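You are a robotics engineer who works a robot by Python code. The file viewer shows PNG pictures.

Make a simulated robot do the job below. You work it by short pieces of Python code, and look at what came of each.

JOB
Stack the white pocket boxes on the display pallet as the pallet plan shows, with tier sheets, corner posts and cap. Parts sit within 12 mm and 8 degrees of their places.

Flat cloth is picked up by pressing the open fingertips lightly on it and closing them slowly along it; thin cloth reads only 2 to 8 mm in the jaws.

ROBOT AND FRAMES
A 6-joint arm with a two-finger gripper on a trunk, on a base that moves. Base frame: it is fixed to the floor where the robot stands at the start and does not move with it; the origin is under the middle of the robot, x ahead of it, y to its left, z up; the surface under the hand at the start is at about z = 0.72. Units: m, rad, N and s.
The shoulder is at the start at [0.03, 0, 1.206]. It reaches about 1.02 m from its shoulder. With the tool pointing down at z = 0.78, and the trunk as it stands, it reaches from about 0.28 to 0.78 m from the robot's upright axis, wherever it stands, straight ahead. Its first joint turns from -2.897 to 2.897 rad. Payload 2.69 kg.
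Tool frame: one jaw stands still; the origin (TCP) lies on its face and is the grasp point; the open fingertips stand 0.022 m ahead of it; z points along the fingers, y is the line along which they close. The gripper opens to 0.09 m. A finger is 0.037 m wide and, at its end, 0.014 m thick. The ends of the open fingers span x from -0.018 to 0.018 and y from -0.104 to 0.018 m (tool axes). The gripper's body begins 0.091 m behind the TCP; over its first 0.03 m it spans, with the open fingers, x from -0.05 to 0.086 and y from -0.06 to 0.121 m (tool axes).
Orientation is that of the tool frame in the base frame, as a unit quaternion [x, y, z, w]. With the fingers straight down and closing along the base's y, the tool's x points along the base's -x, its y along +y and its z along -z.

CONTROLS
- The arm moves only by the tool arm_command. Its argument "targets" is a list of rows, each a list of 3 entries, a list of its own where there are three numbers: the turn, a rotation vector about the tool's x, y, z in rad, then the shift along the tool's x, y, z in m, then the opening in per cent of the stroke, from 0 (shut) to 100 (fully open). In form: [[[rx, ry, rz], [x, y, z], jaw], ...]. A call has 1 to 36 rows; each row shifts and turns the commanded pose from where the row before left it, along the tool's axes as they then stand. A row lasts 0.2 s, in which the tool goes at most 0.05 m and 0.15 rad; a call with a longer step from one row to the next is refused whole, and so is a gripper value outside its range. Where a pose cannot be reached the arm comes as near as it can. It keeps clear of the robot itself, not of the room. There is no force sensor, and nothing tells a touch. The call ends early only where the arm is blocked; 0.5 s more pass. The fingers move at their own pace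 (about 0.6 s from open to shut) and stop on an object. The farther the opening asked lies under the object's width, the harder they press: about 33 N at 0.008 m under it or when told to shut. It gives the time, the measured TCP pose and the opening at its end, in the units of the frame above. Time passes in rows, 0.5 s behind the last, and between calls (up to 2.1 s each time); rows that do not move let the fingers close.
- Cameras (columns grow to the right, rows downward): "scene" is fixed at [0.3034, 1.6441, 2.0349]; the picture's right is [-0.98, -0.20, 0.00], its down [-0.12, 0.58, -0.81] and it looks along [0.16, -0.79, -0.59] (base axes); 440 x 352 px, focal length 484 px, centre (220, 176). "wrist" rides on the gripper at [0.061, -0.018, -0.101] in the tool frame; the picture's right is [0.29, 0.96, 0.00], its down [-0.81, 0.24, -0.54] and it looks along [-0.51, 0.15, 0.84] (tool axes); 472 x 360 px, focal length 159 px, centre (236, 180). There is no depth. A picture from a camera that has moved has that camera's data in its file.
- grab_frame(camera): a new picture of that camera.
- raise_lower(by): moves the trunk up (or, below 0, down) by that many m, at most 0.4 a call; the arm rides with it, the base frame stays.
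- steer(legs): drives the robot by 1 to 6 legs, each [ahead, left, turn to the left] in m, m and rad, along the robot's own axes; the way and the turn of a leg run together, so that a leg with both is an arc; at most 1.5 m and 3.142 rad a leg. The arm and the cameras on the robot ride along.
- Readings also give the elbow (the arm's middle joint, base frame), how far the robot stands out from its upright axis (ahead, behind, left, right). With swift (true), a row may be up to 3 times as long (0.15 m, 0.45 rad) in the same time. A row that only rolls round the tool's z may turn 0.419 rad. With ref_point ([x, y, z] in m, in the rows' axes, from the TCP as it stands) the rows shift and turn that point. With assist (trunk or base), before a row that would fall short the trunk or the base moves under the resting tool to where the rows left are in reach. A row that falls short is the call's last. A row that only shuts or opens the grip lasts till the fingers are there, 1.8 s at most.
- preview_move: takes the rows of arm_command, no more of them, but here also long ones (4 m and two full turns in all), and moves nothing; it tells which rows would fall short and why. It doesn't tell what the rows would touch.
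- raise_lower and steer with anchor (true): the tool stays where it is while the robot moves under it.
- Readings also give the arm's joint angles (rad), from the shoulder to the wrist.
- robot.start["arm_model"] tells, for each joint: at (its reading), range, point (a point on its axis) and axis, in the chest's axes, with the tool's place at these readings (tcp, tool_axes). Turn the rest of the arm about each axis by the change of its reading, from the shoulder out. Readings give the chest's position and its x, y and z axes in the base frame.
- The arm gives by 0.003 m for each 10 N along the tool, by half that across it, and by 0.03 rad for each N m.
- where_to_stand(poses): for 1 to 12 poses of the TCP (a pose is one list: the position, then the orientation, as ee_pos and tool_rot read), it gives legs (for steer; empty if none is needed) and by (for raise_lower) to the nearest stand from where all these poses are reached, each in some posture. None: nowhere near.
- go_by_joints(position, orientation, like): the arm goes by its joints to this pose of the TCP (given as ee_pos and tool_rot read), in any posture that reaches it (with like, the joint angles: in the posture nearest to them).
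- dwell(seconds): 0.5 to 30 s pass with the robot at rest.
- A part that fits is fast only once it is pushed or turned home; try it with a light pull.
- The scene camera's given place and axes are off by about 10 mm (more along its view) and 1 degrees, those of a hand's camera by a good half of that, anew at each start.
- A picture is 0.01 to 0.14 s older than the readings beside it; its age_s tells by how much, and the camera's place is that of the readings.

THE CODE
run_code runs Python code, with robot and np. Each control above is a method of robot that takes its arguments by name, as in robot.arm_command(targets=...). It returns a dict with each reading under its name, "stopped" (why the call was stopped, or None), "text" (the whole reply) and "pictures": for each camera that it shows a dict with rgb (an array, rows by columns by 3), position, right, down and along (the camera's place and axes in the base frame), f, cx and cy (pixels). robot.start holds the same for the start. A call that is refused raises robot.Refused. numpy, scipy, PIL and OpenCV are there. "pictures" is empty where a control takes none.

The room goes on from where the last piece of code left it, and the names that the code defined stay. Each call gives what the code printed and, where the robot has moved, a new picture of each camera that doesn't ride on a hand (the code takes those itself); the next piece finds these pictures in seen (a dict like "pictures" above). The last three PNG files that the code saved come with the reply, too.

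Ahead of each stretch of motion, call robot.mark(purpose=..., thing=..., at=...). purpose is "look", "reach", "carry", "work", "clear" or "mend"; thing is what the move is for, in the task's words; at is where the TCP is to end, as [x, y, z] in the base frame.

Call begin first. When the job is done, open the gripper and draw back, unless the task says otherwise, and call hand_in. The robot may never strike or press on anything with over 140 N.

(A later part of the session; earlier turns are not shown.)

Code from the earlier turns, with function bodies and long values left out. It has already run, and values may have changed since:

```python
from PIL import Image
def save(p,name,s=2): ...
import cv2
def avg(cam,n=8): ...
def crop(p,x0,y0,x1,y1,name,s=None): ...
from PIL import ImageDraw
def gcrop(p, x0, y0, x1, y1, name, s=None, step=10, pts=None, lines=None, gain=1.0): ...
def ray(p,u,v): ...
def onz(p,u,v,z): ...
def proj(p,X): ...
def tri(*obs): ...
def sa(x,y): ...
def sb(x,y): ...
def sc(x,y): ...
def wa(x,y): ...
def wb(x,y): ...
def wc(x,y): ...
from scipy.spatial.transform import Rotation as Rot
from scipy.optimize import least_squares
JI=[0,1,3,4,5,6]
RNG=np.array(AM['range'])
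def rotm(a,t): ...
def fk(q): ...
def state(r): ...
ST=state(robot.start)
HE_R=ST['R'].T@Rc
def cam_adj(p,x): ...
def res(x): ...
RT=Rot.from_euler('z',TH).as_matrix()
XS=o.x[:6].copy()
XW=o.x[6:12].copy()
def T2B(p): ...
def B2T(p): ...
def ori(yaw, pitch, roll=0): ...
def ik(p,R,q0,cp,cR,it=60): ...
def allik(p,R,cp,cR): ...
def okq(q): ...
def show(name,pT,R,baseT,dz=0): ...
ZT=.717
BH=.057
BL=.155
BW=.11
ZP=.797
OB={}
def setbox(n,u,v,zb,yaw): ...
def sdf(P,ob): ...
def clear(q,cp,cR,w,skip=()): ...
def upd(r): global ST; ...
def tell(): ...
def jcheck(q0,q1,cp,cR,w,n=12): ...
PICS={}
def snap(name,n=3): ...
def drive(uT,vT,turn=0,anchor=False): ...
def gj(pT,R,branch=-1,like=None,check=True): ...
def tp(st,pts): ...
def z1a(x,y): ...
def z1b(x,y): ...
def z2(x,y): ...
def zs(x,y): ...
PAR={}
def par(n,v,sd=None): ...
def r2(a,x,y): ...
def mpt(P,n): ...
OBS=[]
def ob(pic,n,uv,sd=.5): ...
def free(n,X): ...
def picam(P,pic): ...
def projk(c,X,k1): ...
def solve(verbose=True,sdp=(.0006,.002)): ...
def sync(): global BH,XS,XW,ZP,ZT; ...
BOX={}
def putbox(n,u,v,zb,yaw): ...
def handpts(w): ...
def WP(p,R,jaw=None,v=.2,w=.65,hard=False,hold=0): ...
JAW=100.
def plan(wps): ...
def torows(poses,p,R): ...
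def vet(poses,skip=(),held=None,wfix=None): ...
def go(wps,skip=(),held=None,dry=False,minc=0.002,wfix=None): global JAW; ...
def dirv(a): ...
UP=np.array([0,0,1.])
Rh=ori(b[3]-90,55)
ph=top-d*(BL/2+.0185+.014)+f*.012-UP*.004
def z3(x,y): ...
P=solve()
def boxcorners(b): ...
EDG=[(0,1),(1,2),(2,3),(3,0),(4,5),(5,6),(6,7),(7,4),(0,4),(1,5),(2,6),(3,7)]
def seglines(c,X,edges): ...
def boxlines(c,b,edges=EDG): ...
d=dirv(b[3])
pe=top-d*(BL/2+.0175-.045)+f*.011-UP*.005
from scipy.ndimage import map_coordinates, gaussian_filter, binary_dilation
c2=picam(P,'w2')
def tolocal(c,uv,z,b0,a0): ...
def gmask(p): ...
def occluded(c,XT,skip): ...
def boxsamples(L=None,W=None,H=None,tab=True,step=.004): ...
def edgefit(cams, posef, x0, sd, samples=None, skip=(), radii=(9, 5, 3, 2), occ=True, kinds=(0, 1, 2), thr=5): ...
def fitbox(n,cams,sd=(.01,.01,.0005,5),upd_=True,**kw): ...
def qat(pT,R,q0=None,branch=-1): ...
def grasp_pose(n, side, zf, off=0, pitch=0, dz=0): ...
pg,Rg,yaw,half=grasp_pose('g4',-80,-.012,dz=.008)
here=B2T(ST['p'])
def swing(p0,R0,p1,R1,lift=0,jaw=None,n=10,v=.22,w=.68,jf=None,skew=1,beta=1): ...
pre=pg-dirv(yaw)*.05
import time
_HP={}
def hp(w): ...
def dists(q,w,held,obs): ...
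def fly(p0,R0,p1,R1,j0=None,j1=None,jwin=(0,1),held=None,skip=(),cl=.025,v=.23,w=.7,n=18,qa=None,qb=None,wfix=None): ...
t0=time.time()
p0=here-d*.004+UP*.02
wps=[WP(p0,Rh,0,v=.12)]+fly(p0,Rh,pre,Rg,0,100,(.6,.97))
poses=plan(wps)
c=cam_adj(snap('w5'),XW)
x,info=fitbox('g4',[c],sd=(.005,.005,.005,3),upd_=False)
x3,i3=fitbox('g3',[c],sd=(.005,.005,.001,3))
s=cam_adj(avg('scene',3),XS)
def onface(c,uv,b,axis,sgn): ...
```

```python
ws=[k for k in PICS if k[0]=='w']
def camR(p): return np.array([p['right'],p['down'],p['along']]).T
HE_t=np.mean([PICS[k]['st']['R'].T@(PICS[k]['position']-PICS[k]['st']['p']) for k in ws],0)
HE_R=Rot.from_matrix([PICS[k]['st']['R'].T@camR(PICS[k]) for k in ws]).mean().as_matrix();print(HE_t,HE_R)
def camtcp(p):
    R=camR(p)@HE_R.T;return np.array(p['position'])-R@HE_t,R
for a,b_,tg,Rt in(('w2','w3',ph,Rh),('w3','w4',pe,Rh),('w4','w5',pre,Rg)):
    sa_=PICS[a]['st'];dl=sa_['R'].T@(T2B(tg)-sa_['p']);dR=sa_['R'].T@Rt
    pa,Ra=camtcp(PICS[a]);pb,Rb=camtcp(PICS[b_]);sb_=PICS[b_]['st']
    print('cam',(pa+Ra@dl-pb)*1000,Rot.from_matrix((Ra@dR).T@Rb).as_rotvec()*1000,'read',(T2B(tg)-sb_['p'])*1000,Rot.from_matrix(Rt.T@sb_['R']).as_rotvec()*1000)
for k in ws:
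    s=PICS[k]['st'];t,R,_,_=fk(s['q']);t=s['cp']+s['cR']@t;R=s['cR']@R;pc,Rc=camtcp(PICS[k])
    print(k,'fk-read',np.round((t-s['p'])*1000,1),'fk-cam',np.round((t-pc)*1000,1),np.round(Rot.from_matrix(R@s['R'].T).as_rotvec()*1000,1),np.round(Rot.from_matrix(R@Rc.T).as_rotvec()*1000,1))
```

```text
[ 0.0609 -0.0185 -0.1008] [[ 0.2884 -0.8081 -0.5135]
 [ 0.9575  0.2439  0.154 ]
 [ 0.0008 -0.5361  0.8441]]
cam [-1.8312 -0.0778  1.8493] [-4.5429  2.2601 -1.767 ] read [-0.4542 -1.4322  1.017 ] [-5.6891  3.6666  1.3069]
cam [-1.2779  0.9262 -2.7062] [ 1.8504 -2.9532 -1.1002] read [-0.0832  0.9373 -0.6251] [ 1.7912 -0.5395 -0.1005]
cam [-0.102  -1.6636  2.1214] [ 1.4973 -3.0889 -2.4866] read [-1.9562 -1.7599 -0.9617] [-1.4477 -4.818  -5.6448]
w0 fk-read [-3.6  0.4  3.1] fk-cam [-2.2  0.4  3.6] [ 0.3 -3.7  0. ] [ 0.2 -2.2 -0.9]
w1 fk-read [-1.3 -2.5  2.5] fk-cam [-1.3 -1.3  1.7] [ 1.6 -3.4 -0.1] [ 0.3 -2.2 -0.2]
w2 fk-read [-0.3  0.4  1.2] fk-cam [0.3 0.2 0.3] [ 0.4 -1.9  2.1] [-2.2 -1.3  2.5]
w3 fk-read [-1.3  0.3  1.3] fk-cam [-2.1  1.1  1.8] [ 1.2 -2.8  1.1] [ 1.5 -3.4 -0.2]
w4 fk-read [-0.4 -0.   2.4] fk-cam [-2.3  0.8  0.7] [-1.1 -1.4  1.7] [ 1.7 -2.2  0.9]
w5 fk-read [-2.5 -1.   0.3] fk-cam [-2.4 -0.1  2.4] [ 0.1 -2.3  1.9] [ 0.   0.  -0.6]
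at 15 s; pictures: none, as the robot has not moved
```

```python
FKo=np.array([-.0015,-.0002,.0018]);FKr=Rot.from_rotvec([.0004,-.0024,.0006]).as_matrix()
def fuse(p):
    s=p['st'];t,R,_,_=fk(s['q']);t=s['cp']+s['cR']@t-FKo;R=FKr.T@s['cR']@R;pc,Rc=camtcp(p);p0=s.get('p_raw',s['p']);R0=s.get('R_raw',s['R'])
    p['tp']=(t*.7+pc+p0)/2.7;p['tR']=Rot.from_matrix([R,Rc,R0]).mean(weights=[.8,1,1]).as_matrix()
def wcam(p,xw=None):
    q=dict(p);q['position']=p['tp']+p['tR']@HE_t;q['right'],q['down'],q['along']=(p['tR']@HE_R).T
    return cam_adj(q,XW if xw is None else xw)
def snap(name,n=3):
    p=avg('wrist',n);p['st']=dict(ST);fuse(p);PICS[name]=p
    ST.setdefault('p_raw',ST['p']);ST.setdefault('R_raw',ST['R']);ST['p']=p['tp'];ST['R']=p['tR'];return wcam(p)
for k in ws:
    fuse(PICS[k]);q=wcam(PICS[k],np.zeros(6));PICS[k]['raw']={a:PICS[k][a] for a in('position','right','down','along')}
    for a in('position','right','down','along'): PICS[k][a]=q[a]
ST['p_raw']=ST['p'];ST['R_raw']=ST['R'];ST['p']=PICS['w5']['tp'];ST['R']=PICS['w5']['tR']
PATCH=dict(ey=.0219,lx=.0302,z0=.0101,z1=.0315,tz=.0455,tx=.0693)
def boxsamples(flip=0,step=.004):
    L,W,H=BL,BW,BH;S=[];pp=PATCH
    def seg(a,b,out,n1,n2,kind,m=.003):
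        a=np.array(a,float);b=np.array(b,float);l=np.linalg.norm(b-a);t=(b-a)/l
        for s in np.linspace(m,l-m,max(2,int((l-2*m)/step)+1)): S.append((a+t*s,t,out,n1,n2,kind))
    Z=[0,0,1]
    for s in(-1,1):
        nx=[s,0,0];ny=[0,s,0]
        seg([-L/2,s*W/2,H],[L/2,s*W/2,H],ny,Z,ny,0,.005);seg([-L/2,s*W/2,0],[L/2,s*W/2,0],[0,0,-1],ny,ny,1,.005);seg([s*L/2,-W/2,0],[s*L/2,W/2,0],[0,0,-1],nx,nx,1,.005)
        for t in(-1,1):
            seg([s*L/2,t*.023,H],[s*L/2,t*W/2,H],nx,Z,nx,0,.004);seg([s*L/2,t*W/2,0],[s*L/2,t*W/2,H],[s,t,0],nx,[0,t,0],2,.005)
            seg([s*L/2,t*pp['ey'],pp['z0']],[s*L/2,t*pp['ey'],pp['z1']],[0,t,0],nx,nx,3);seg([t*pp['lx'],s*W/2,pp['z0']],[t*pp['lx'],s*W/2,pp['z1']],[t,0,0],ny,ny,3)
            z=pp['z1'] if t>0 else pp['z0']
            seg([s*L/2,-pp['ey'],z],[s*L/2,pp['ey'],z],[0,0,t],nx,nx,3);seg([-pp['lx'],s*W/2,z],[pp['lx'],s*W/2,z],[0,0,t],ny,ny,3)
            seg([s*L/2,t*pp['ey'],pp['tz']],[s*L/2,t*pp['ey'],H],[0,t,0],nx,nx,3);seg([s*pp['tx'],t*pp['ey'],H],[s*L/2,t*pp['ey'],H],[0,t,0],Z,Z,3)
        seg([s*L/2,-pp['ey'],pp['tz']],[s*L/2,pp['ey'],pp['tz']],[0,0,-1],nx,nx,3);seg([s*pp['tx'],-pp['ey'],H],[s*pp['tx'],pp['ey'],H],[-s,0,0],Z,Z,3)
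    if flip:
        x0,x1,y0,y1=np.array([-.0476,.0028,-.0194,.0226])*flip
        seg([x0,y0,H],[x0,y1,H],[-flip,0,0],Z,Z,4);seg([x1,y0,H],[x1,y1,H],[flip,0,0],Z,Z,4);seg([x0,y0,H],[x1,y0,H],[0,-flip,0],Z,Z,4);seg([x0,y1,H],[x1,y1,H],[0,flip,0],Z,Z,4)
    return [np.array([s[i] for s in S],float) for i in range(6)]
BS=boxsamples()
def prep(c):
    if '_g' not in c: c['_g']=gaussian_filter(c['rgb'].astype(float),(.6,.6,0));c['_m']=gmask(c) if c['f']<200 else np.zeros(c['rgb'].shape[:2],bool)
    return c['_g'],c['_m']
def measure(c,R,t,samples,rad,skip,occ=True,kinds=(0,1,2,3,4),thr=5):
    Pm,Tm,Om,Na,Nb,K=samples;g,m=prep(c);X=Pm@R.T+t;V=c['position']-X;V/=np.linalg.norm(V,axis=1)[:,None]
    ca=((Na@R.T)*V).sum(1);cb=((Nb@R.T)*V).sum(1);fa=ca>.12;fb=cb>.12
    ok=(fa|fb)&((X-c['position'])@c['along']>.02)&np.isin(K,kinds)&~((K<3)&((np.abs(ca-.05)<.07)|(np.abs(cb-.05)<.07)))
    uv=proj(c,X);Hh,Ww=m.shape;ok&=(uv[:,0]>3)&(uv[:,0]<Ww-3)&(uv[:,1]>3)&(uv[:,1]<Hh-3)
    if occ: ok&=~occluded(c,X@RT,skip)
    idx=np.where(ok)[0];idx=idx[~m[uv[idx,1].astype(int),uv[idx,0].astype(int)]]
    if not len(idx): return None
    tn=proj(c,X[idx]+Tm[idx]@R.T*.001)-uv[idx];ln=np.linalg.norm(tn,axis=1);tn/=ln[:,None];nn=np.c_[-tn[:,1],tn[:,0]]
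    nn*=np.sign(((proj(c,X[idx]+Om[idx]@R.T*.001)-uv[idx])*nn).sum(1)+1e-12)[:,None]
    rr=rad if c['f']<200 else min(rad,2.5);s=np.arange(-rr-.5,rr+.51,.25);prof=0
    for k in(-.6,0,.6):
        Q=uv[idx,None]+nn[:,None]*s[None,:,None]+tn[:,None]*k
        prof=prof+np.stack([map_coordinates(g[...,ch],[Q[...,1]-.5,Q[...,0]-.5],order=1,mode='nearest') for ch in range(3)],-1)/3
    gr=prof[:,4:]-prof[:,:-4];sm=s[2:-2];Q=uv[idx,None]+nn[:,None]*sm[None,:,None]
    mm=m[np.clip(Q[...,1].astype(int),0,Hh-1),np.clip(Q[...,0].astype(int),0,Ww-1)]
    mag=np.sqrt((gr**2).mean(-1));lid=(K[idx]==0)&fa[idx];mag[lid]=np.maximum(-gr[lid].mean(-1),0);pa=K[idx]>=3;mag[pa]=np.maximum(gr[pa].mean(-1),0);mag[mm]=0
    sc_=np.sqrt(mag)*np.exp(-.5*(sm/(rr*.9))**2);pk=np.zeros_like(mag,bool);pk[:,1:-1]=(mag[:,1:-1]>=mag[:,2:])&(mag[:,1:-1]>mag[:,:-2])&~mm[:,2:]&~mm[:,:-2];sc_[~pk]=0
    j=np.clip(sc_.argmax(1),1,len(sm)-2);ar=np.arange(len(idx));a,b_,cc=mag[ar,j-1],mag[ar,j],mag[ar,j+1]
    off=sm[j]+.25*np.clip(.5*(a-cc)/(a-2*b_+cc-1e-9),-1,1);good=(b_>np.where(pa,10,thr))&(sc_[ar,j]>0)
    w=np.array([.7,.4,.5,1,1])[K[idx].astype(int)]*np.minimum(1,b_/15)*np.sqrt(np.minimum(1,ln*4/2.5))
    return idx[good],(uv[idx]+nn*off[:,None])[good],nn[good],w[good]
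def edgefit(cams,posef,x0,sd,samples=None,skip=(),radii=(9,5,3,2),**kw):
    samples=samples or BS;Pm=samples[0];x=np.array(x0,float);x0=x.copy();sd=np.array(sd,float)
    for rad in radii:
        meas=[(ci,)+m for ci,c in enumerate(cams) for m in [measure(c,*posef(x,ci),samples,rad,skip,**kw)] if m is not None]
        def f(x):
            r=[np.zeros(0)]
            for ci,idx,q,nn,w in meas:
                R,t=posef(x,ci);r.append(((proj(cams[ci],Pm[idx]@R.T+t)-q)*nn).sum(1)*w/.5)
            return np.r_[np.concatenate(r),(x-x0)/sd]
        o=least_squares(f,x,loss='cauchy',f_scale=max(1,rad/2),x_scale=sd);x=o.x
    r=o.fun[:-len(x)];C=np.sqrt(np.diag(np.linalg.inv(o.jac.T@o.jac+np.diag(1e-3/sd**2))))
    return x,dict(n=len(r),inl=int((np.abs(r)<1.5).sum()),med=round(float(np.median(np.abs(r))*.5),2) if len(r) else 9,sd=C*3,meas=meas)
CW={k:wcam(PICS[k]) for k in ws};S2c=cam_adj(PICS['s2'],XS)
g4a=np.array([P['g4u'],P['g4v'],ZT+4*BH,np.degrees(P['g4a'])]);g4b=BOX['g4'].copy()
for ks in(['w4'],['w5']): fitbox('g4',[CW[k] for k in ks],sd=(.005,.005,.005,3),upd_=False)
putbox('g4',*g4a)
for ks in(['w0'],['w2'],['w3']): fitbox('g4',[CW[k] for k in ks],sd=(.005,.005,.005,3),upd_=False)
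for n in BOX:
    if n!='g4': fitbox(n,[CW[k] for k in('w0','w1','w2','w3')]+[S2c],sd=(.005,.005,.001,3),radii=(4,3,2))
```

```text
g4 [  0.4495  -0.1518   0.9453 103.4712] change [-3.8  0.2  0.8  0.4] 36 / 38 med 0.07 sd [2.  0.4 1.1 0.9]
g4 [  0.4494  -0.1563   0.9451 102.187 ] change [-4.  -4.3  0.5 -0.9] 88 / 94 med 0.16 sd [2.6 2.3 0.3 1.9]
g4 [  0.4638  -0.1938   0.945  100.8623] change [1.  0.2 1.6 0. ] 68 / 68 med 0.12 sd [3.  5.6 6.6 1.8]
g4 [  0.4617  -0.1933   0.9452 100.592 ] change [-1.   0.7  1.7 -0.3] 257 / 263 med 0.18 sd [0.5 0.4 1.1 0.4]
g4 [  0.4608  -0.1935   0.9442 100.5441] change [-1.9  0.5  0.8 -0.3] 45 / 47 med 0.12 sd [1.2 0.3 0.8 0.5]
g0 [  0.4639  -0.1963   0.7149 100.2025] change [ 1.2 -2.3 -2.2 -0.6] 249 / 257 med 0.1 sd [2.7 1.1 2.4 1.8]
g1 [  0.4599  -0.1942   0.7734 101.0519] change [-2.8 -0.2 -0.3  0.2] 228 / 243 med 0.15 sd [2.8 0.9 1.8 1.9]
g2 [  0.4629  -0.1912   0.831  101.894 ] change [0.2 2.8 0.7 1. ] 285 / 298 med 0.16 sd [1.7 0.6 1.5 1.2]
g3 [ 0.459  -0.1961  0.8883 99.6797] change [1.8 1.  0.5 2.2] 240 / 255 med 0.14 sd [1.3 0.6 1.3 1. ]
r0 [ 0.7487 -0.0626  0.7127 92.2669] change [ 1.  -3.7 -4.5 -1.6] 623 / 631 med 0.12 sd [1.6 1.7 2.6 1.1]
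r1 [ 0.7446 -0.0605  0.7708 93.1203] change [-3.1 -1.5 -2.9 -0.7] 589 / 600 med 0.14 sd [1.3 1.4 2.1 1. ]
r2 [ 0.748  -0.0579  0.8284 93.5976] change [ 0.3  1.1 -1.9 -0.2] 593 / 596 med 0.13 sd [1.2 1.1 1.6 0.9]
r3 [ 0.7438 -0.0615  0.8861 92.4062] change [-3.9 -2.5 -0.7 -1.4] 550 / 553 med 0.1 sd [1.1 0.9 0.9 0.9]
r4 [ 0.7471 -0.0597  0.9439 92.7891] change [-0.6 -0.8  0.5 -1.1] 821 / 827 med 0.12 sd [0.7 0.4 0.3 0.5]
b0 [ 0.6415 -0.2425  0.7139 -0.4737] change [ 1.8 -2.  -3.3 -1.5] 375 / 380 med 0.15 sd [1.9 3.  3.6 1.3]
b1 [ 0.639  -0.2448  0.7728  0.2153] change [-0.7 -4.4 -1.  -0.8] 323 / 337 med 0.16 sd [2.5 3.8 4.  1.5]
b2 [ 0.6381 -0.2415  0.8273  1.9544] change [-1.6 -1.  -3.   0.9] 345 / 360 med 0.13 sd [2.1 1.9 3.  1.3]
b3 [ 0.6417 -0.2445  0.886  -0.0767] change [ 2.  -4.  -0.9 -1.1] 392 / 397 med 0.14 sd [1.6 1.6 2.2 1.1]
b4 [ 0.6388 -0.2408  0.9437  0.7494] change [-0.9 -0.3  0.3 -0.3] 669 / 685 med 0.12 sd [0.7 0.4 0.4 0.5]
at 15 s; pictures: none, as the robot has not moved
```

```python
g4b=np.array([.4495,-.153,.9445,103.])
INST=[(n,n,('w0','w1','w2','w3','s2')+(('w4','w5') if n!='g4' else ())) for n in BOX]+[('g4','g4b',('w4','w5'))]
for n,key,_ in INST:
    b=g4b if key=='g4b' else BOX[n]
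    par(key+'u',b[0],.02);par(key+'v',b[1],.02);par(key+'a',np.radians(b[3]),.1)
par('pe',1,.03);par('pl',1,.03);par('pz0',0,.002);par('pz1',0,.002);par('ptz',0,.002);par('ptx',0,.002);par('bev',0,.001)
BS0=BS;H0=BH
def adjpts(P):
    Pm,Tm,Om,Na,Nb,K=BS0;X=Pm*[P['bl']/.155,P['bw']/.11,P['bh']/H0];pa=K==3
    endf=pa&(np.abs(Na[:,0])>.5);lf=pa&(np.abs(Na[:,1])>.5);tp_=pa&(Na[:,2]>.5)
    X[endf|tp_,1]*=P['pe'];X[lf,0]*=P['pl']
    for z,k in((PATCH['z0'],'pz0'),(PATCH['z1'],'pz1'),(PATCH['tz'],'ptz')): X[pa&(np.abs(Pm[:,2]-z)<1e-6),2]+=P[k]
    m=tp_&(np.abs(np.abs(Pm[:,0])-PATCH['tx'])<1e-6);X[m,0]+=np.sign(X[m,0])*P['ptx']
    e=K<3;X[e]-=P['bev']*(Na[e]+Nb[e])
    return X
def joint(extra=(),verbose=True):
    global P
    pics=set(o[0] for o in OBS)|set(k for i in INST for k in i[2])
    for pic in pics:
        if pic[0]!='s':
            for i in range(6):
                if pic+'_%d'%i not in PAR: par(pic+'_%d'%i,0,1)
                PAR[pic+'_%d'%i][2]=(.0005,.001)[i//3]
    P={n:v[0] for n,v in PAR.items()};names=list(PAR);ME=[]
    def bp(P,n,key): return RT@rotm(UP,P[key+'a']),RT@np.array([P[key+'u'],P[key+'v'],P['zt']+int(n[1])*P['bh']])
    cams={k:picam(P,k) for k in pics}
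    for n,key,ks in INST:
        for k in ks:
            if 'g4' in OB and k in('w4','w5'): setbox('g4',*g4b)
            elif 'g4' in OB: setbox('g4',*g4a)
            m=measure(cams[k],*bp(P,n,key),[adjpts(P)]+BS0[1:],2,(n,))
            if m is not None and len(m[0])>3: ME.append((n,key,k)+m)
    x0=np.array([PAR[n][0] for n in names]);mu=np.array([PAR[n][1] for n in names]);sd=np.array([PAR[n][2] for n in names])
    OB2=[o for o in OBS if o[1][0]!='box']
    def f(x):
        P=dict(zip(names,x));cams={pic:picam(P,pic) for pic in pics};X=adjpts(P)
        r=[(proj(cams[pic],RT@mpt(P,n))-uv)/s for pic,n,uv,s in OB2]
        for n,key,k,idx,q,nn,w in ME:
            R,t=bp(P,n,key);r.append(((proj(cams[k],X[idx]@R.T+t)-q)*nn).sum(1)*w/(.6 if k[0]=='w' else 1.))
        return np.r_[np.concatenate(r),(x-mu)/sd]
    o=least_squares(f,x0,loss='soft_l1',f_scale=1.,x_scale=np.minimum(sd,.01),max_nfev=8)
    for n,x in zip(names,o.x): PAR[n][0]=x
    P=dict(zip(names,o.x));C=np.sqrt(np.diag(np.linalg.inv(o.jac.T@o.jac)))
    if verbose: print('cost',o.cost,len(o.fun));print(' '.join('%s=%.4f(%.1f)'%(n,x,c*1000) for n,x,c in zip(names,o.x,C) if '_' not in n and not(n[0] in 'grb' and n[1].isdigit()) and n[:3]!='lab'));print({k:np.round([P[k+'_%d'%i]*1000 for i in range(6)],1).tolist() for k in pics if k[0]=='w'})
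t0=time.time();joint(verbose=False);joint();print(time.time()-t0)
```

```text
cost 558.1931351748078 8481
xs0=0.0044(4.2) xs1=0.0023(4.2) xs2=0.0065(5.1) xs3=0.0021(1.9) xs4=0.0142(2.0) xs5=0.0010(1.9) xw0=0.0021(0.8) xw1=0.0053(0.6) xw2=-0.0009(0.8) xw3=-0.0084(1.4) xw4=0.0103(1.1) xw5=-0.0117(1.2) k1=-0.0000(0.0) zt=0.7187(1.0) zp=0.8056(1.5) bh=0.0571(0.1) bl=0.1558(0.3) bw=0.1113(0.3) pu=0.4928(0.8) pv=0.2465(0.8) pa=0.0081(2.0) su=0.1416(0.5) sv=0.1915(0.6) sl=0.0349(0.4) s1u=0.5393(1.4) s1v=0.6512(1.6) s1a=0.0065(3.2) s2u=0.5041(1.5) s2v=0.6863(1.7) s2a=0.0083(3.7) cpu=0.5387(1.6) cpv=0.6862(1.7) cpa=0.0085(3.6) shl=0.3715(1.5) shw=0.2719(1.2) cl=0.3979(1.9) cw=0.2973(1.8) zc=0.7770(1.6) ou=0.7886(1.8) ov=0.1033(1.4) od=0.0848(0.5) oz=0.9299(1.9) ol=0.0334(0.6) ohz=0.7552(2.9) oa=0.0070(5.0) pe=1.0058(4.3) pl=0.9828(4.5) pz0=0.0003(0.1) pz1=0.0002(0.1) ptz=-0.0003(0.1) ptx=-0.0001(0.1) bev=0.0005(0.1)
{'w4': [-0.3, 0.2, 0.6, 3.7, -0.5, -0.6], 'w0': [0.3, 0.3, -0.3, -1.0, 0.5, 0.5], 'w1': [-0.1, -0.3, 0.0, -0.4, 0.5, 0.6], 'w5': [-0.3, 0.0, 0.1, -1.0, -0.0, -0.8], 'w3': [0.4, 0.3, -0.4, 2.5, -0.0, -1.0], 'w2': [0.1, -0.6, 0.0, -0.2, -0.2, 1.0]}
17.60004734992981
at 15 s; pictures: none, as the robot has not moved
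```

```python
sync()
for n in list(BOX):
    key='g4b' if n=='g4' else n
    putbox(n,P[key+'u'],P[key+'v'],ZT+int(n[1])*BH,np.degrees(P[key+'a']))
BS=[adjpts(P)]+BS0[1:]
OB['pallet']=(np.array([P['pu'],P['pv'],(ZT+ZP)/2]),np.array([.15,.2,(ZP-ZT)/2]),np.degrees(P['pa']))
OB['table']=(np.array([.64,.25,ZT-.02]),np.array([.321,.575,.02]),0)
OB['posts']=(np.array([.772,.247,(ZT+.93)/2]),np.array([.02,.147,(.93-ZT)/2]),0)
OB['cap']=(np.array([.53,.67,(ZT+.78)/2]),np.array([.21,.165,(.78-ZT)/2]),0)
print(BOX['g4'],BOX['g3'])
pg,Rg,yaw,half=grasp_pose('g4',-80,-.012,dz=.002)
go([WP(pg-dirv(yaw)*.01+UP*.004,Rg,100,v=.1),WP(pg,Rg,100,v=.06,hard=True),WP(pg,Rg,0,hard=True)],skip=('g4',),wfix=.06)
c=snap('w6');gcrop(c,0,0,472,300,'a.png',3,step=20,lines=boxlines(c,BOX['g4'])+boxlines(c,BOX['g3']))
```

```text
[  0.4512  -0.1511   0.9471 103.2704] [  0.4591  -0.1949   0.89   100.2035]
rows 5 max dq 0.07 limit margin 0.09 end q [ 0.36  1.06  0.    2.45  1.25 -1.7   1.93] near [(0.01, 'g3', 'mov', 3), (0.039, 'g2', 'mov', 3), (0.045, 'self', 'wrist', 0), (0.095, 'g1', 'mov', 3)] 
err mm [-1.  -1.8 -0.5] deg 0.31 t 16.9 T [ 0.4352 -0.0891  1.0057] yaw -76.5 pitch 0.2 roll -0.0 w 0.0593 q [ 0.36  1.06  0.    2.47  1.24 -1.7   1.94] base [0.0795 0.1658] 0.002 cz 1.2056
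at 17 s; pictures: scene, a.png
```

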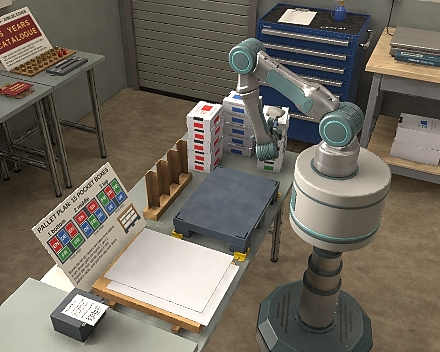

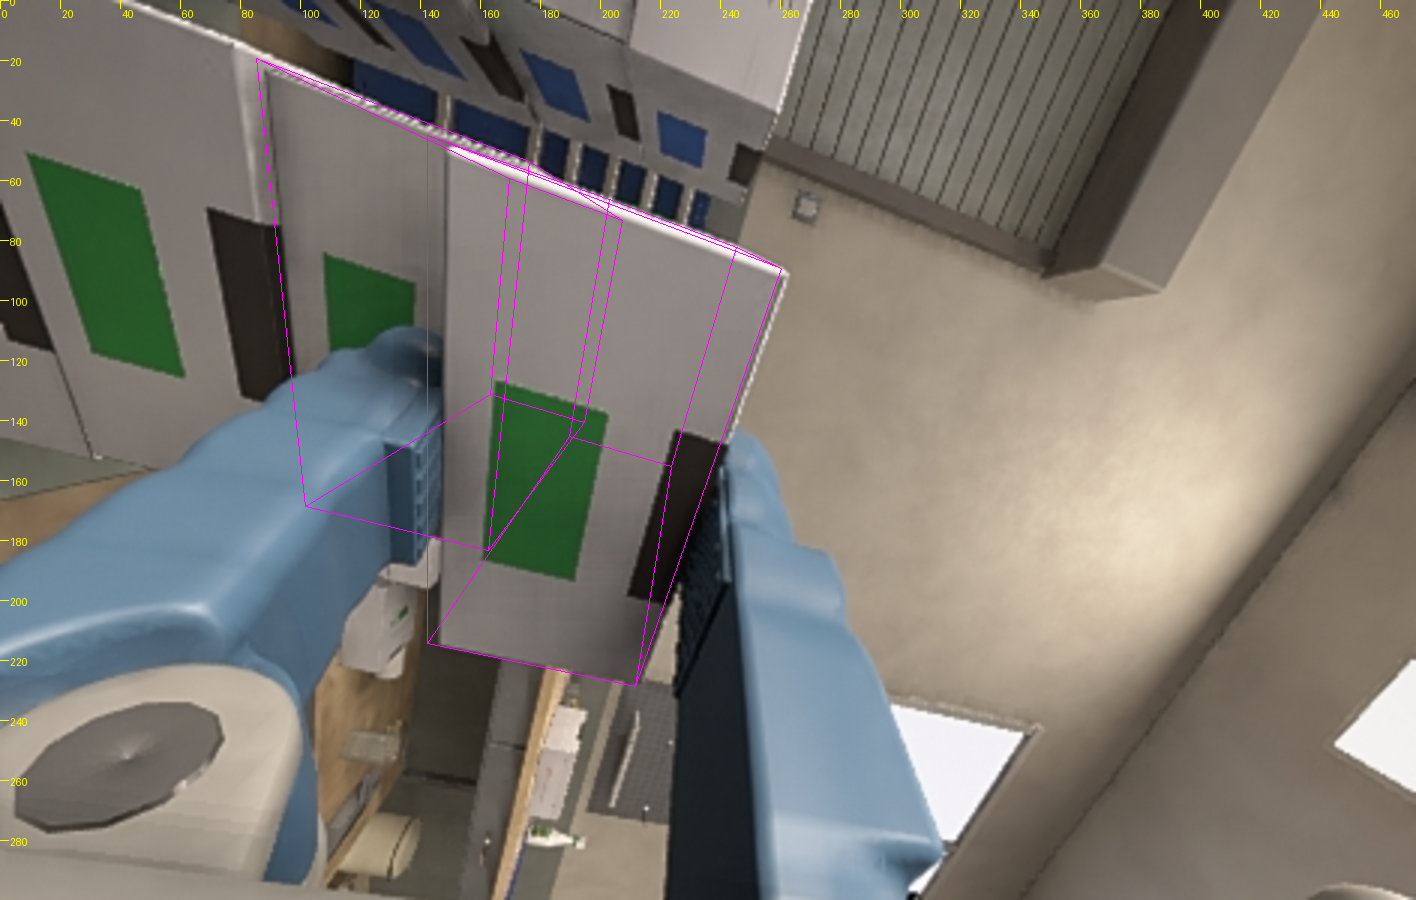

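```python
def inhand_guess(n):
    b=BOX[n];Rb=RT@rotm(UP,np.radians(b[3]));return ST['R'].T@Rb,ST['R'].T@(T2B(b[:3])-ST['p'])
def fithand(c,G,sd=(.003,.003,.003,.03,.03,.03),samples=None,**kw):
    Rg_,tg=G;piv=np.array([0,-.028,0])
    def loc(x):
        dR=Rot.from_rotvec(x[3:]).as_matrix();return dR@Rg_,dR@(tg-piv)+piv+x[:3]
    def posef(x,ci):
        R,t=loc(x);return c['tR']@R,c['tR']@t+c['tp']
    x,info=edgefit([c],posef,np.zeros(6),sd,samples=samples,occ=False,**kw)
    print('in hand change mm',np.round(x[:3]*1000,1),'deg',np.round(np.degrees(x[3:]),1),info['inl'],'/',info['n'],'med',info['med'],'sd',np.round(info['sd']*[1000,1000,1000,57,57,57],1))
    return loc(x),info
LC=np.array([[sx*BL/2,sy*BW/2,t*BH] for t in(0,1) for sx,sy in((1,1),(1,-1),(-1,-1),(-1,1))])
def heldlines(c,G,LC=LC): return seglines(c,(LC@G[0].T+G[1])@c['tR'].T+c['tp'],EDG)
G=inhand_guess('g4');G,_=fithand(c,G,radii=(6,4,2))
del OB['g4']
robot.mark(purpose='carry',thing='green FR pocket box to layer 1, front right',at=T2B([.41,.21,.89]).tolist())
here=B2T(ST['p'])
go([WP(here+UP*.025-dirv(yaw)*.01,Rg,0,v=.08)],wfix=.06)
c=snap('w7');G,info=fithand(c,G,radii=(6,4,2));print(G)
gcrop(c,0,0,472,300,'a.png',3,step=20,lines=heldlines(c,G))
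s=cam_adj(avg('scene',3),XS);gcrop(s,215,60,325,190,'b.png',9,lines=seglines(s,(LC@G[0].T+G[1])@c['tR'].T+c['tp'],EDG[4:8]))
```

```text
in hand change mm [-1.   1.8  1.2] deg [ 0.2  0.4 -0.1] 75 / 80 med 0.19 sd [0.9 0.5 1.3 2.2 1.1 0.5]
rows 2 max dq 0.04 limit margin 0.06 end q [ 0.32  0.99  0.    2.5   1.27 -1.68  1.91] near [(0.018, 'g3', 'mov', 0), (0.047, 'self', 'wrist', 1), (0.052, 'g2', 'mov', 0), (0.108, 'g1', 'mov', 0)] 
err mm [ 0.9 -0.6  3.3] deg 0.36 t 18.0 T [ 0.4333 -0.0786  1.0343] yaw -76.6 pitch 0.2 roll 0.2 w 0.0593 q [ 0.33  0.98  0.    2.51  1.27 -1.68  1.91] base [0.0795 0.1658] 0.002 cz 1.2055
in hand change mm [-0. -0.  0.] deg [-0.  0. -0.] 73 / 80 med 0.22 sd [0.8 0.4 1.2 2.2 1.1 0.5]
(array([[-0.0039, -1.    ,  0.0036],
       [-0.0013,  0.0036,  1.    ],
       [-1.    ,  0.0039, -0.0013]]), array([ 0.0007, -0.057 ,  0.0667]))
at 18 s; pictures: scene, a.png, b.png
```

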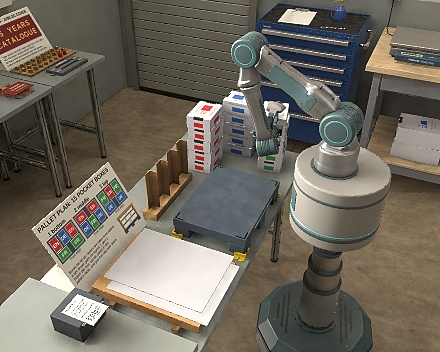

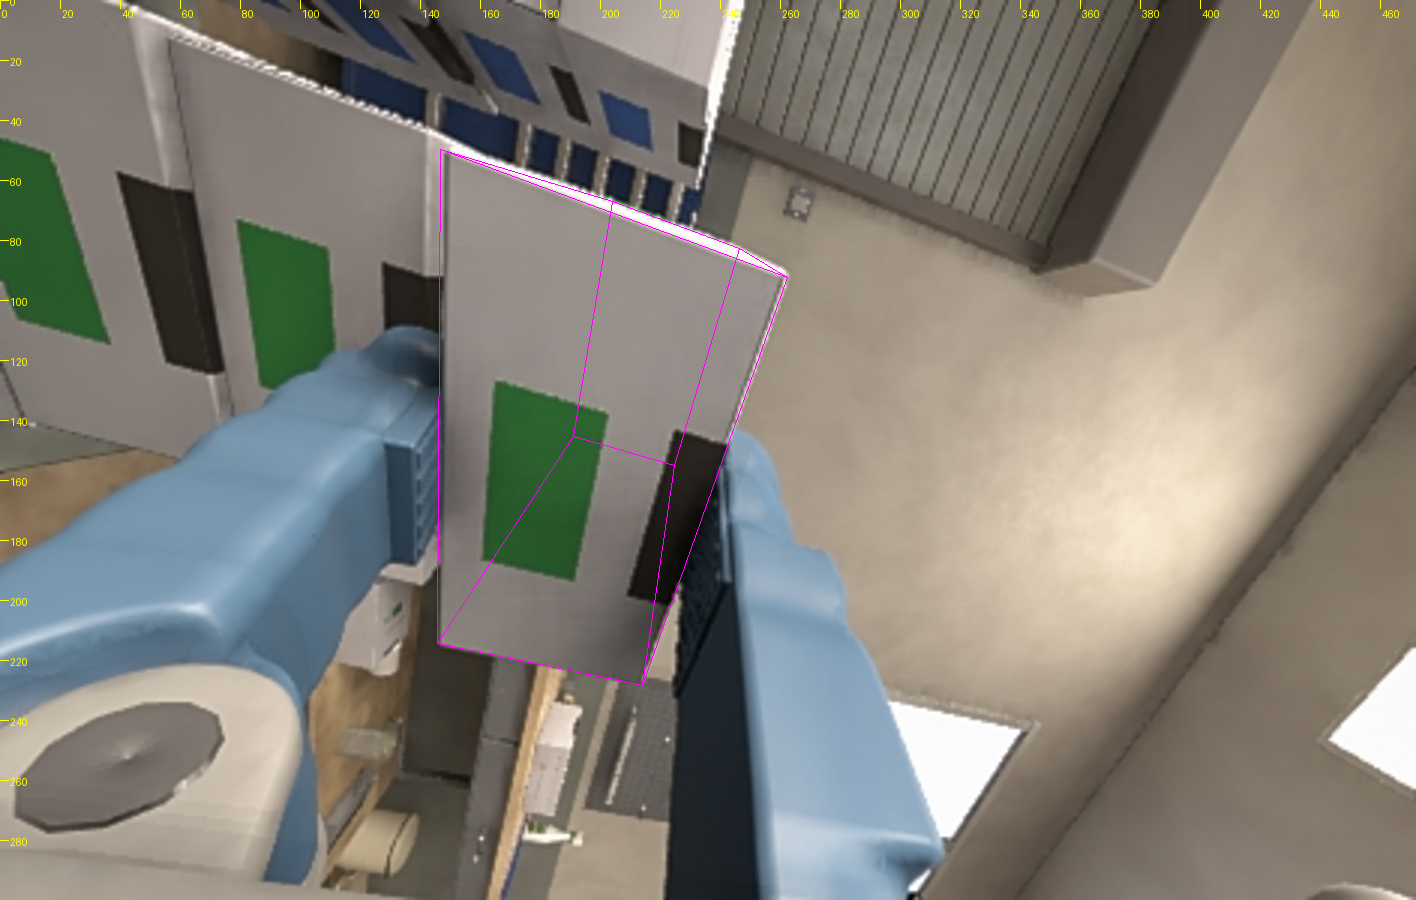

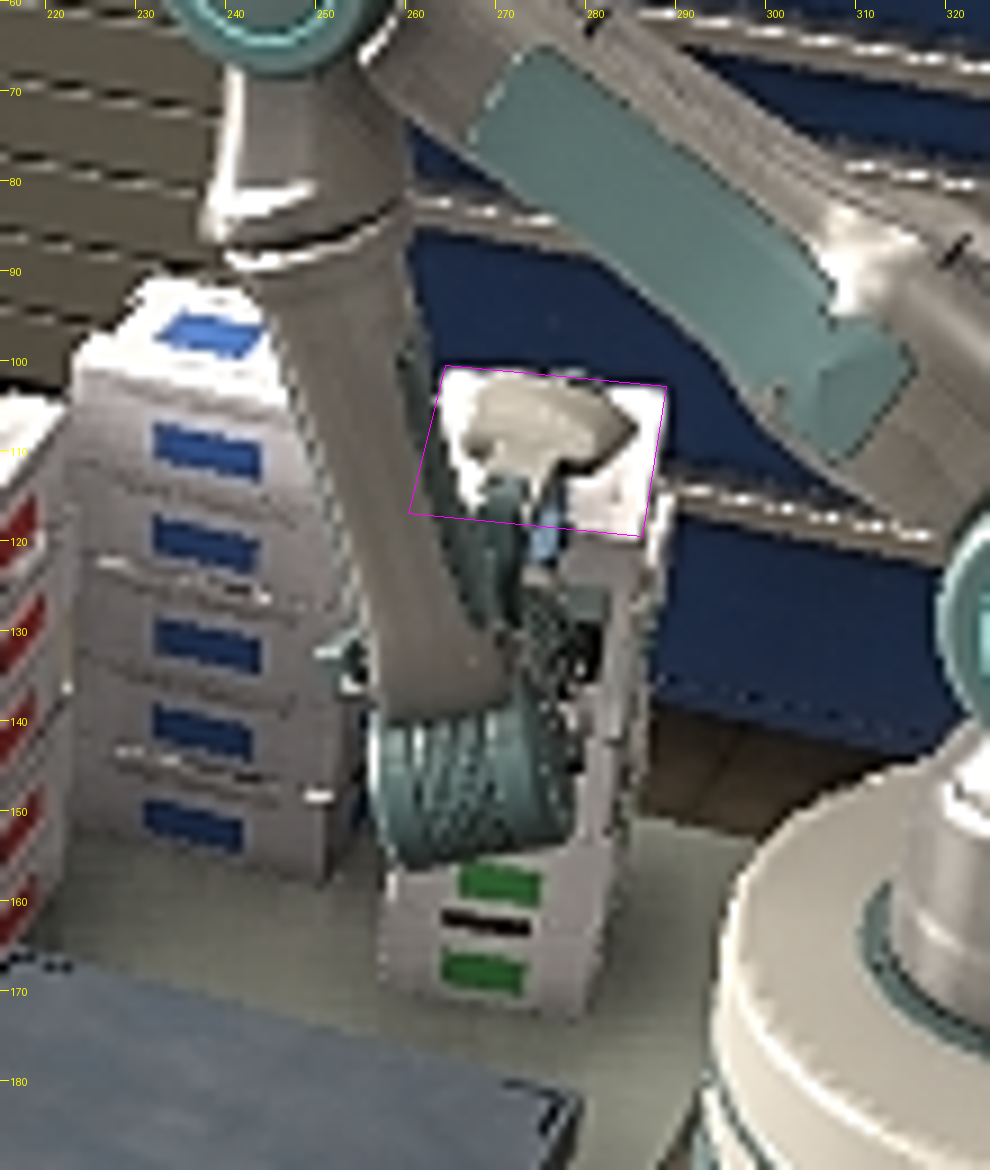

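```python
ct=dict(f=158.7,cx=236.,cy=180.,position=HE_t,right=HE_R[:,0],down=HE_R[:,1],along=HE_R[:,2]);ct=cam_adj(ct,XW)
def onx(uv,x):
    o,dd=ray(ct,*uv);return o+dd*(x-o[0])/dd[0]
# side view: warp the picture onto the plane x = const of the tool frame
def sideview(p,x,name,gain=1.6):
    ys=np.arange(.04,-.13,-.0002);zs=np.arange(-.11,.05,.0002);Z,Y=np.meshgrid(zs,ys);uv=proj(ct,np.stack([np.full_like(Y,x),Y,Z],-1))
    im=cv2.remap(p['rgb'],(uv[...,0]-.5).astype(np.float32),(uv[...,1]-.5).astype(np.float32),cv2.INTER_CUBIC);im=Image.fromarray(np.clip(im*gain,0,255).astype(np.uint8));d=ImageDraw.Draw(im)
    for y in np.arange(-.12,.04,.02): Yp=(.04-y)/.0002;d.line([(0,Yp),(800,Yp)],fill=(255,255,0));d.text((2,Yp),'%.2f'%y,fill=(255,0,0))
    for z in np.arange(-.1,.05,.02): Xp=(z+.11)/.0002;d.line([(Xp,0),(Xp,850)],fill=(255,255,0));d.text((Xp,2),'%.2f'%z,fill=(255,0,0))
    im.save(name)
sideview(PICS['w7'],.015,'a.png',1.2);sideview(PICS['w5'],.015,'b.png',1.2);sideview(PICS['w3'],.015,'c.png',2)
```

```text
at 18 s; pictures: a.png, b.png, c.png
```

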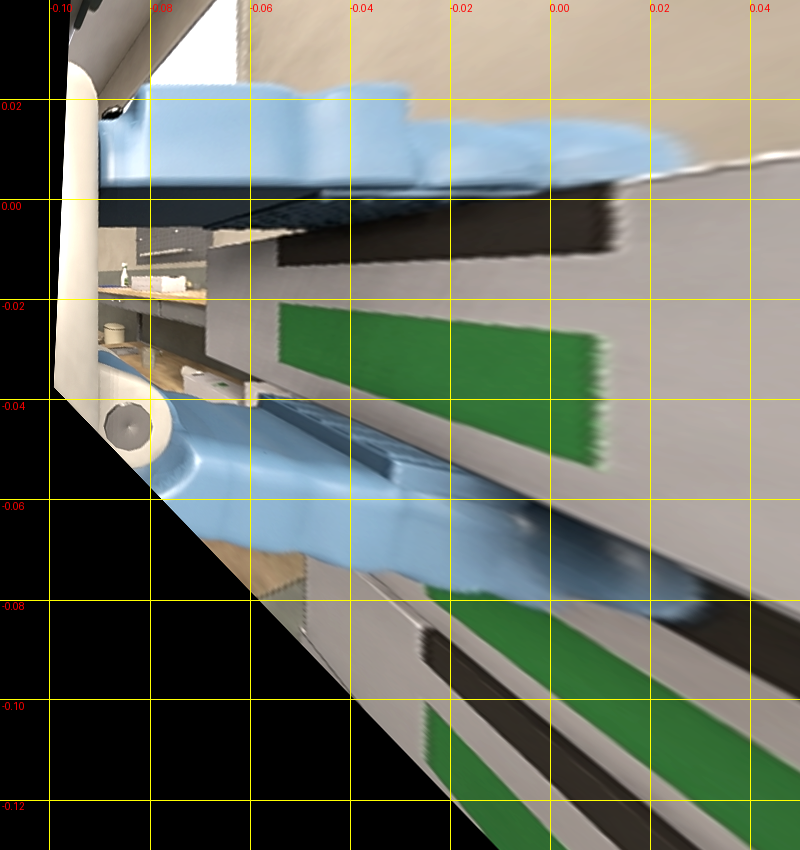

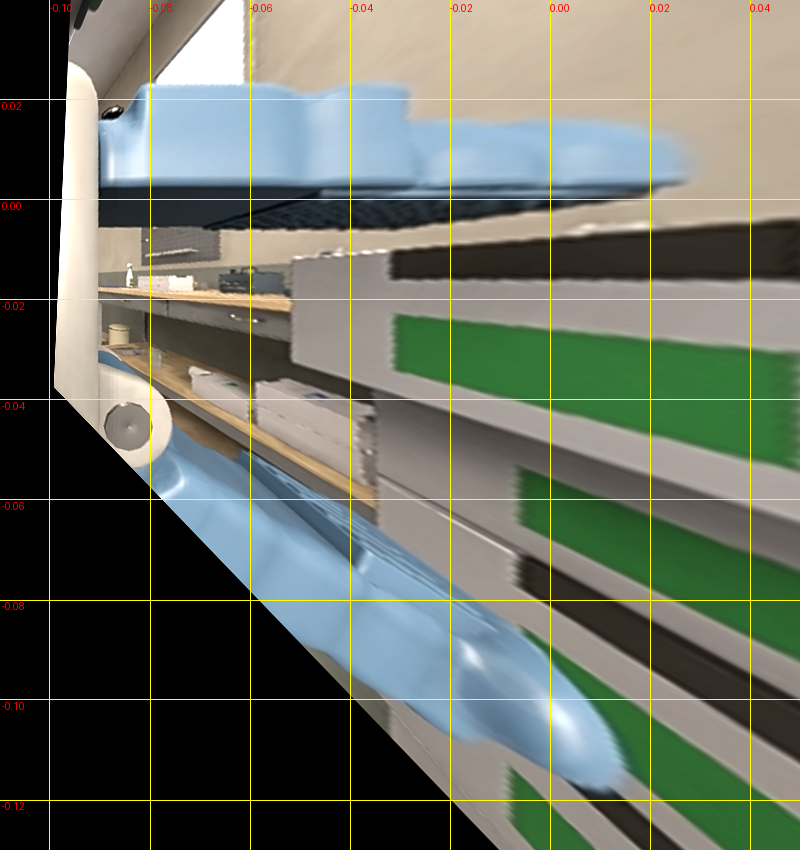

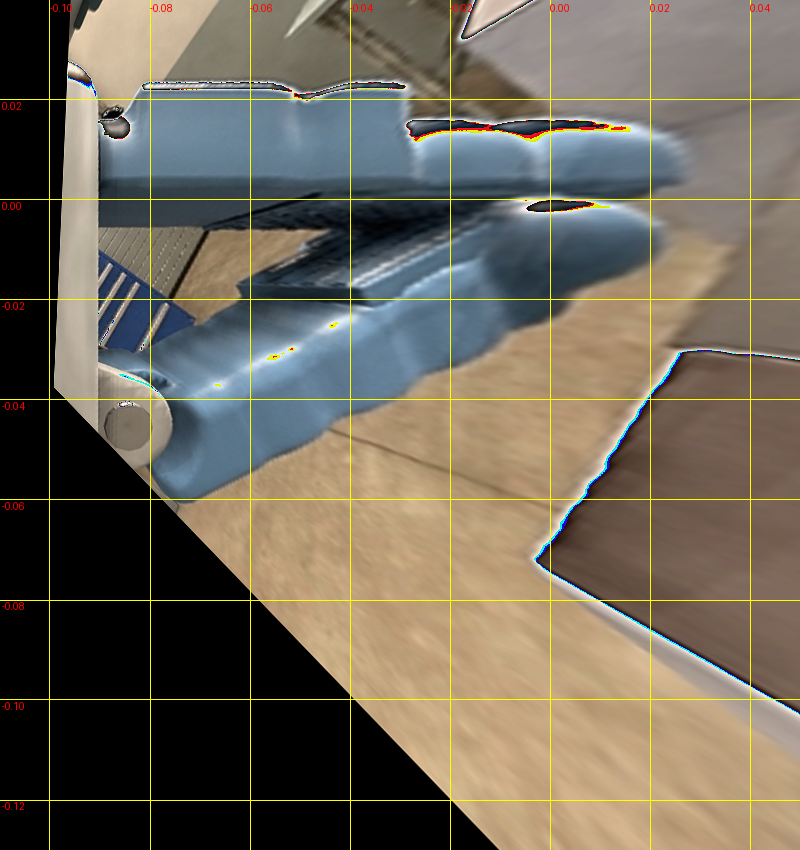

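```python
PIV=np.array([-.042,-.0866])
LOW=np.array([(0,-.017),(.03,-.0164),(.06,-.0145),(.088,-.012),(.1,-.011),(.111,-.0086),(.115,-.004),(.111,.002),(.102,.008),(.0926,.011),(.077,.006),(.051,.0035),(.02,.004)])
def lowf(w):
    a=np.radians(np.interp(w,[0,.0593,.09],[-19.5,16,35]));d=np.array([-np.sin(a),np.cos(a)]);n=np.array([d[1],-d[0]]);return PIV+LOW[:,:1]*d+LOW[:,1:]*n
def handpts(w):
    P=[];lab=[]
    def add(l,x,y,z): P.append((x,y,z));lab.append(l)
    for x in(-.0175,0,.0175):
        for z in np.linspace(-.09,.022,8): add('fix',x,0,z);add('fix',x,.015 if z>-.03 else .022,min(z,.016))
        for y,z in lowf(w): add('mov',x,y,z)
    for x in(-.022,.022):
        for y,z in((-.06,-.085),(-.064,-.11),(-.064,-.14)): add('hinge',x,y,z)
    for z in(-.091,-.12,-.15):
        for x in(-.05,0,.04):
            for y in(-.04,0,.03,.075,.121): add('body',x,y,z)
    for x in(.045,.065,.086):
        for y in(-.038,.002):
            for z in(-.091,-.13): add('cam',x,y,z)
    return np.array(P),[str(l) for l in lab]
_HP.clear()
def pal(a,b): return r2(P['pa'],a,b)+[P['pu'],P['pv']]
PA=np.degrees(P['pa'])
def setdown(G,centre,toolyaw,zs,theta):
    # TCP pose at which the held box, tilted by theta about its far bottom edge, has that edge where it belongs
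    Rg_,tg=G;k=np.round(np.degrees(np.arctan2(Rg_[0,0],Rg_[2,0]))/90)  # box x axis against tool z
    half=BL/2 if k%2==0 else BW/2
    Rb=RT@rotm(UP,np.radians(toolyaw+90*k));d=dirv(toolyaw);E=T2B(np.r_[centre,zs]+d*half)
    Rt=rotm(RT@dirv(toolyaw+90),np.radians(theta));Rb=Rt@Rb;tb=E+Rt@(-RT@d*half)
    R=Rb@Rg_.T;return B2T(tb-R@tg),R,half,toolyaw+90*k
def tipclear(p,R,w,zs): 
    f=lowf(w);return (p[2]+(np.c_[np.zeros(len(f)),f]@R.T)[:,2]).min()-zs
def heldpts(G):
    E=np.vstack([LC[i]+(LC[j]-LC[i])*s for i,j in EDG for s in(0,.25,.5,.75,1)]+[[0,0,0]]);return E@G[0].T+G[1]
cen=pal(-.0795,-.105);ty=-90+PA
for th in(18,20,21,22,24):
    p_,R_,half,by=setdown(G,cen,ty,ZP,th);print(th,p_,[round(tipclear(p_,R_,w,ZP),4) for w in(.0593,.075,.083,.09)],by)
ps_,Rs_,half,by=setdown(G,cen,ty,ZP,22)
hov=ps_+UP*.025
wps=fly(B2T(ST['p']),ST['R'],hov,Rs_,held=heldpts(G),wfix=.0593,v=.2,w=.55)
go(wps,held=heldpts(G),wfix=.0593)
c=snap('w8');G,info=fithand(c,G,radii=(4,2))
def slotlines(c):
    L=[]
    for a in(-1,1):
        for b in(-1,1): L+=seglines(c,np.array([mpt(P,('slot',a,b,l)) for l in range(3)])@RT.T,[(0,1),(0,2)])
    return L
gcrop(c,0,0,472,300,'a.png',3,step=20,lines=heldlines(c,G)+slotlines(c),gain=1.2)
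s=cam_adj(avg('scene',3),XS);gcrop(s,165,120,325,280,'b.png',8,lines=seglines(s,(LC@G[0].T+G[1])@c['tR'].T+c['tp'],EDG[4:8]))
```

```text
18 [0.4132 0.1828 0.9045] [np.float64(0.0165), np.float64(0.0027), np.float64(-0.0033), np.float64(-0.0086)] -269.53624509476055
20 [0.4132 0.1793 0.9086] [np.float64(0.0209), np.float64(0.0077), np.float64(0.0016), np.float64(-0.0034)] -269.53624509476055
21 [0.4132 0.1775 0.9106] [np.float64(0.0231), np.float64(0.0101), np.float64(0.0041), np.float64(-0.0008)] -269.53624509476055
22 [0.4132 0.1756 0.9126] [np.float64(0.0253), np.float64(0.0126), np.float64(0.0066), np.float64(0.0018)] -269.53624509476055
24 [0.4133 0.1718 0.9164] [np.float64(0.0297), np.float64(0.0173), np.float64(0.0115), np.float64(0.007)] -269.53624509476055
fly viol 0.000; rows 9 max dq 0.16 limit margin 0.07 end q [-0.39  0.97  0.    2.23  2.18 -1.15  1.63] near [(0.025, 'pallet', 'HELD', 8), (0.028, 'g3', 'HELD', 3), (0.037, 'g3', 'mov', 0), (0.039, 'b4', 'HELD', 0), (0.05, 'pallet', 'mov', 8)] 
err mm [ 1.2 -0.6 -2.4] deg 0.41 t 20.9 T [0.4144 0.175  0.9352] yaw -89.7 pitch 21.7 roll 0.2 w 0.0593 q [-0.39  0.97  0.    2.23  2.17 -1.15  1.63] base [0.0795 0.1658] 0.002 cz 1.2056
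in hand change mm [ 0.6  0.3 -0.9] deg [-0.5  0.7  0.3] 77 / 80 med 0.29 sd [1.  0.5 1.5 2.2 1.2 0.8]
at 21 s; pictures: scene, a.png, b.png
```

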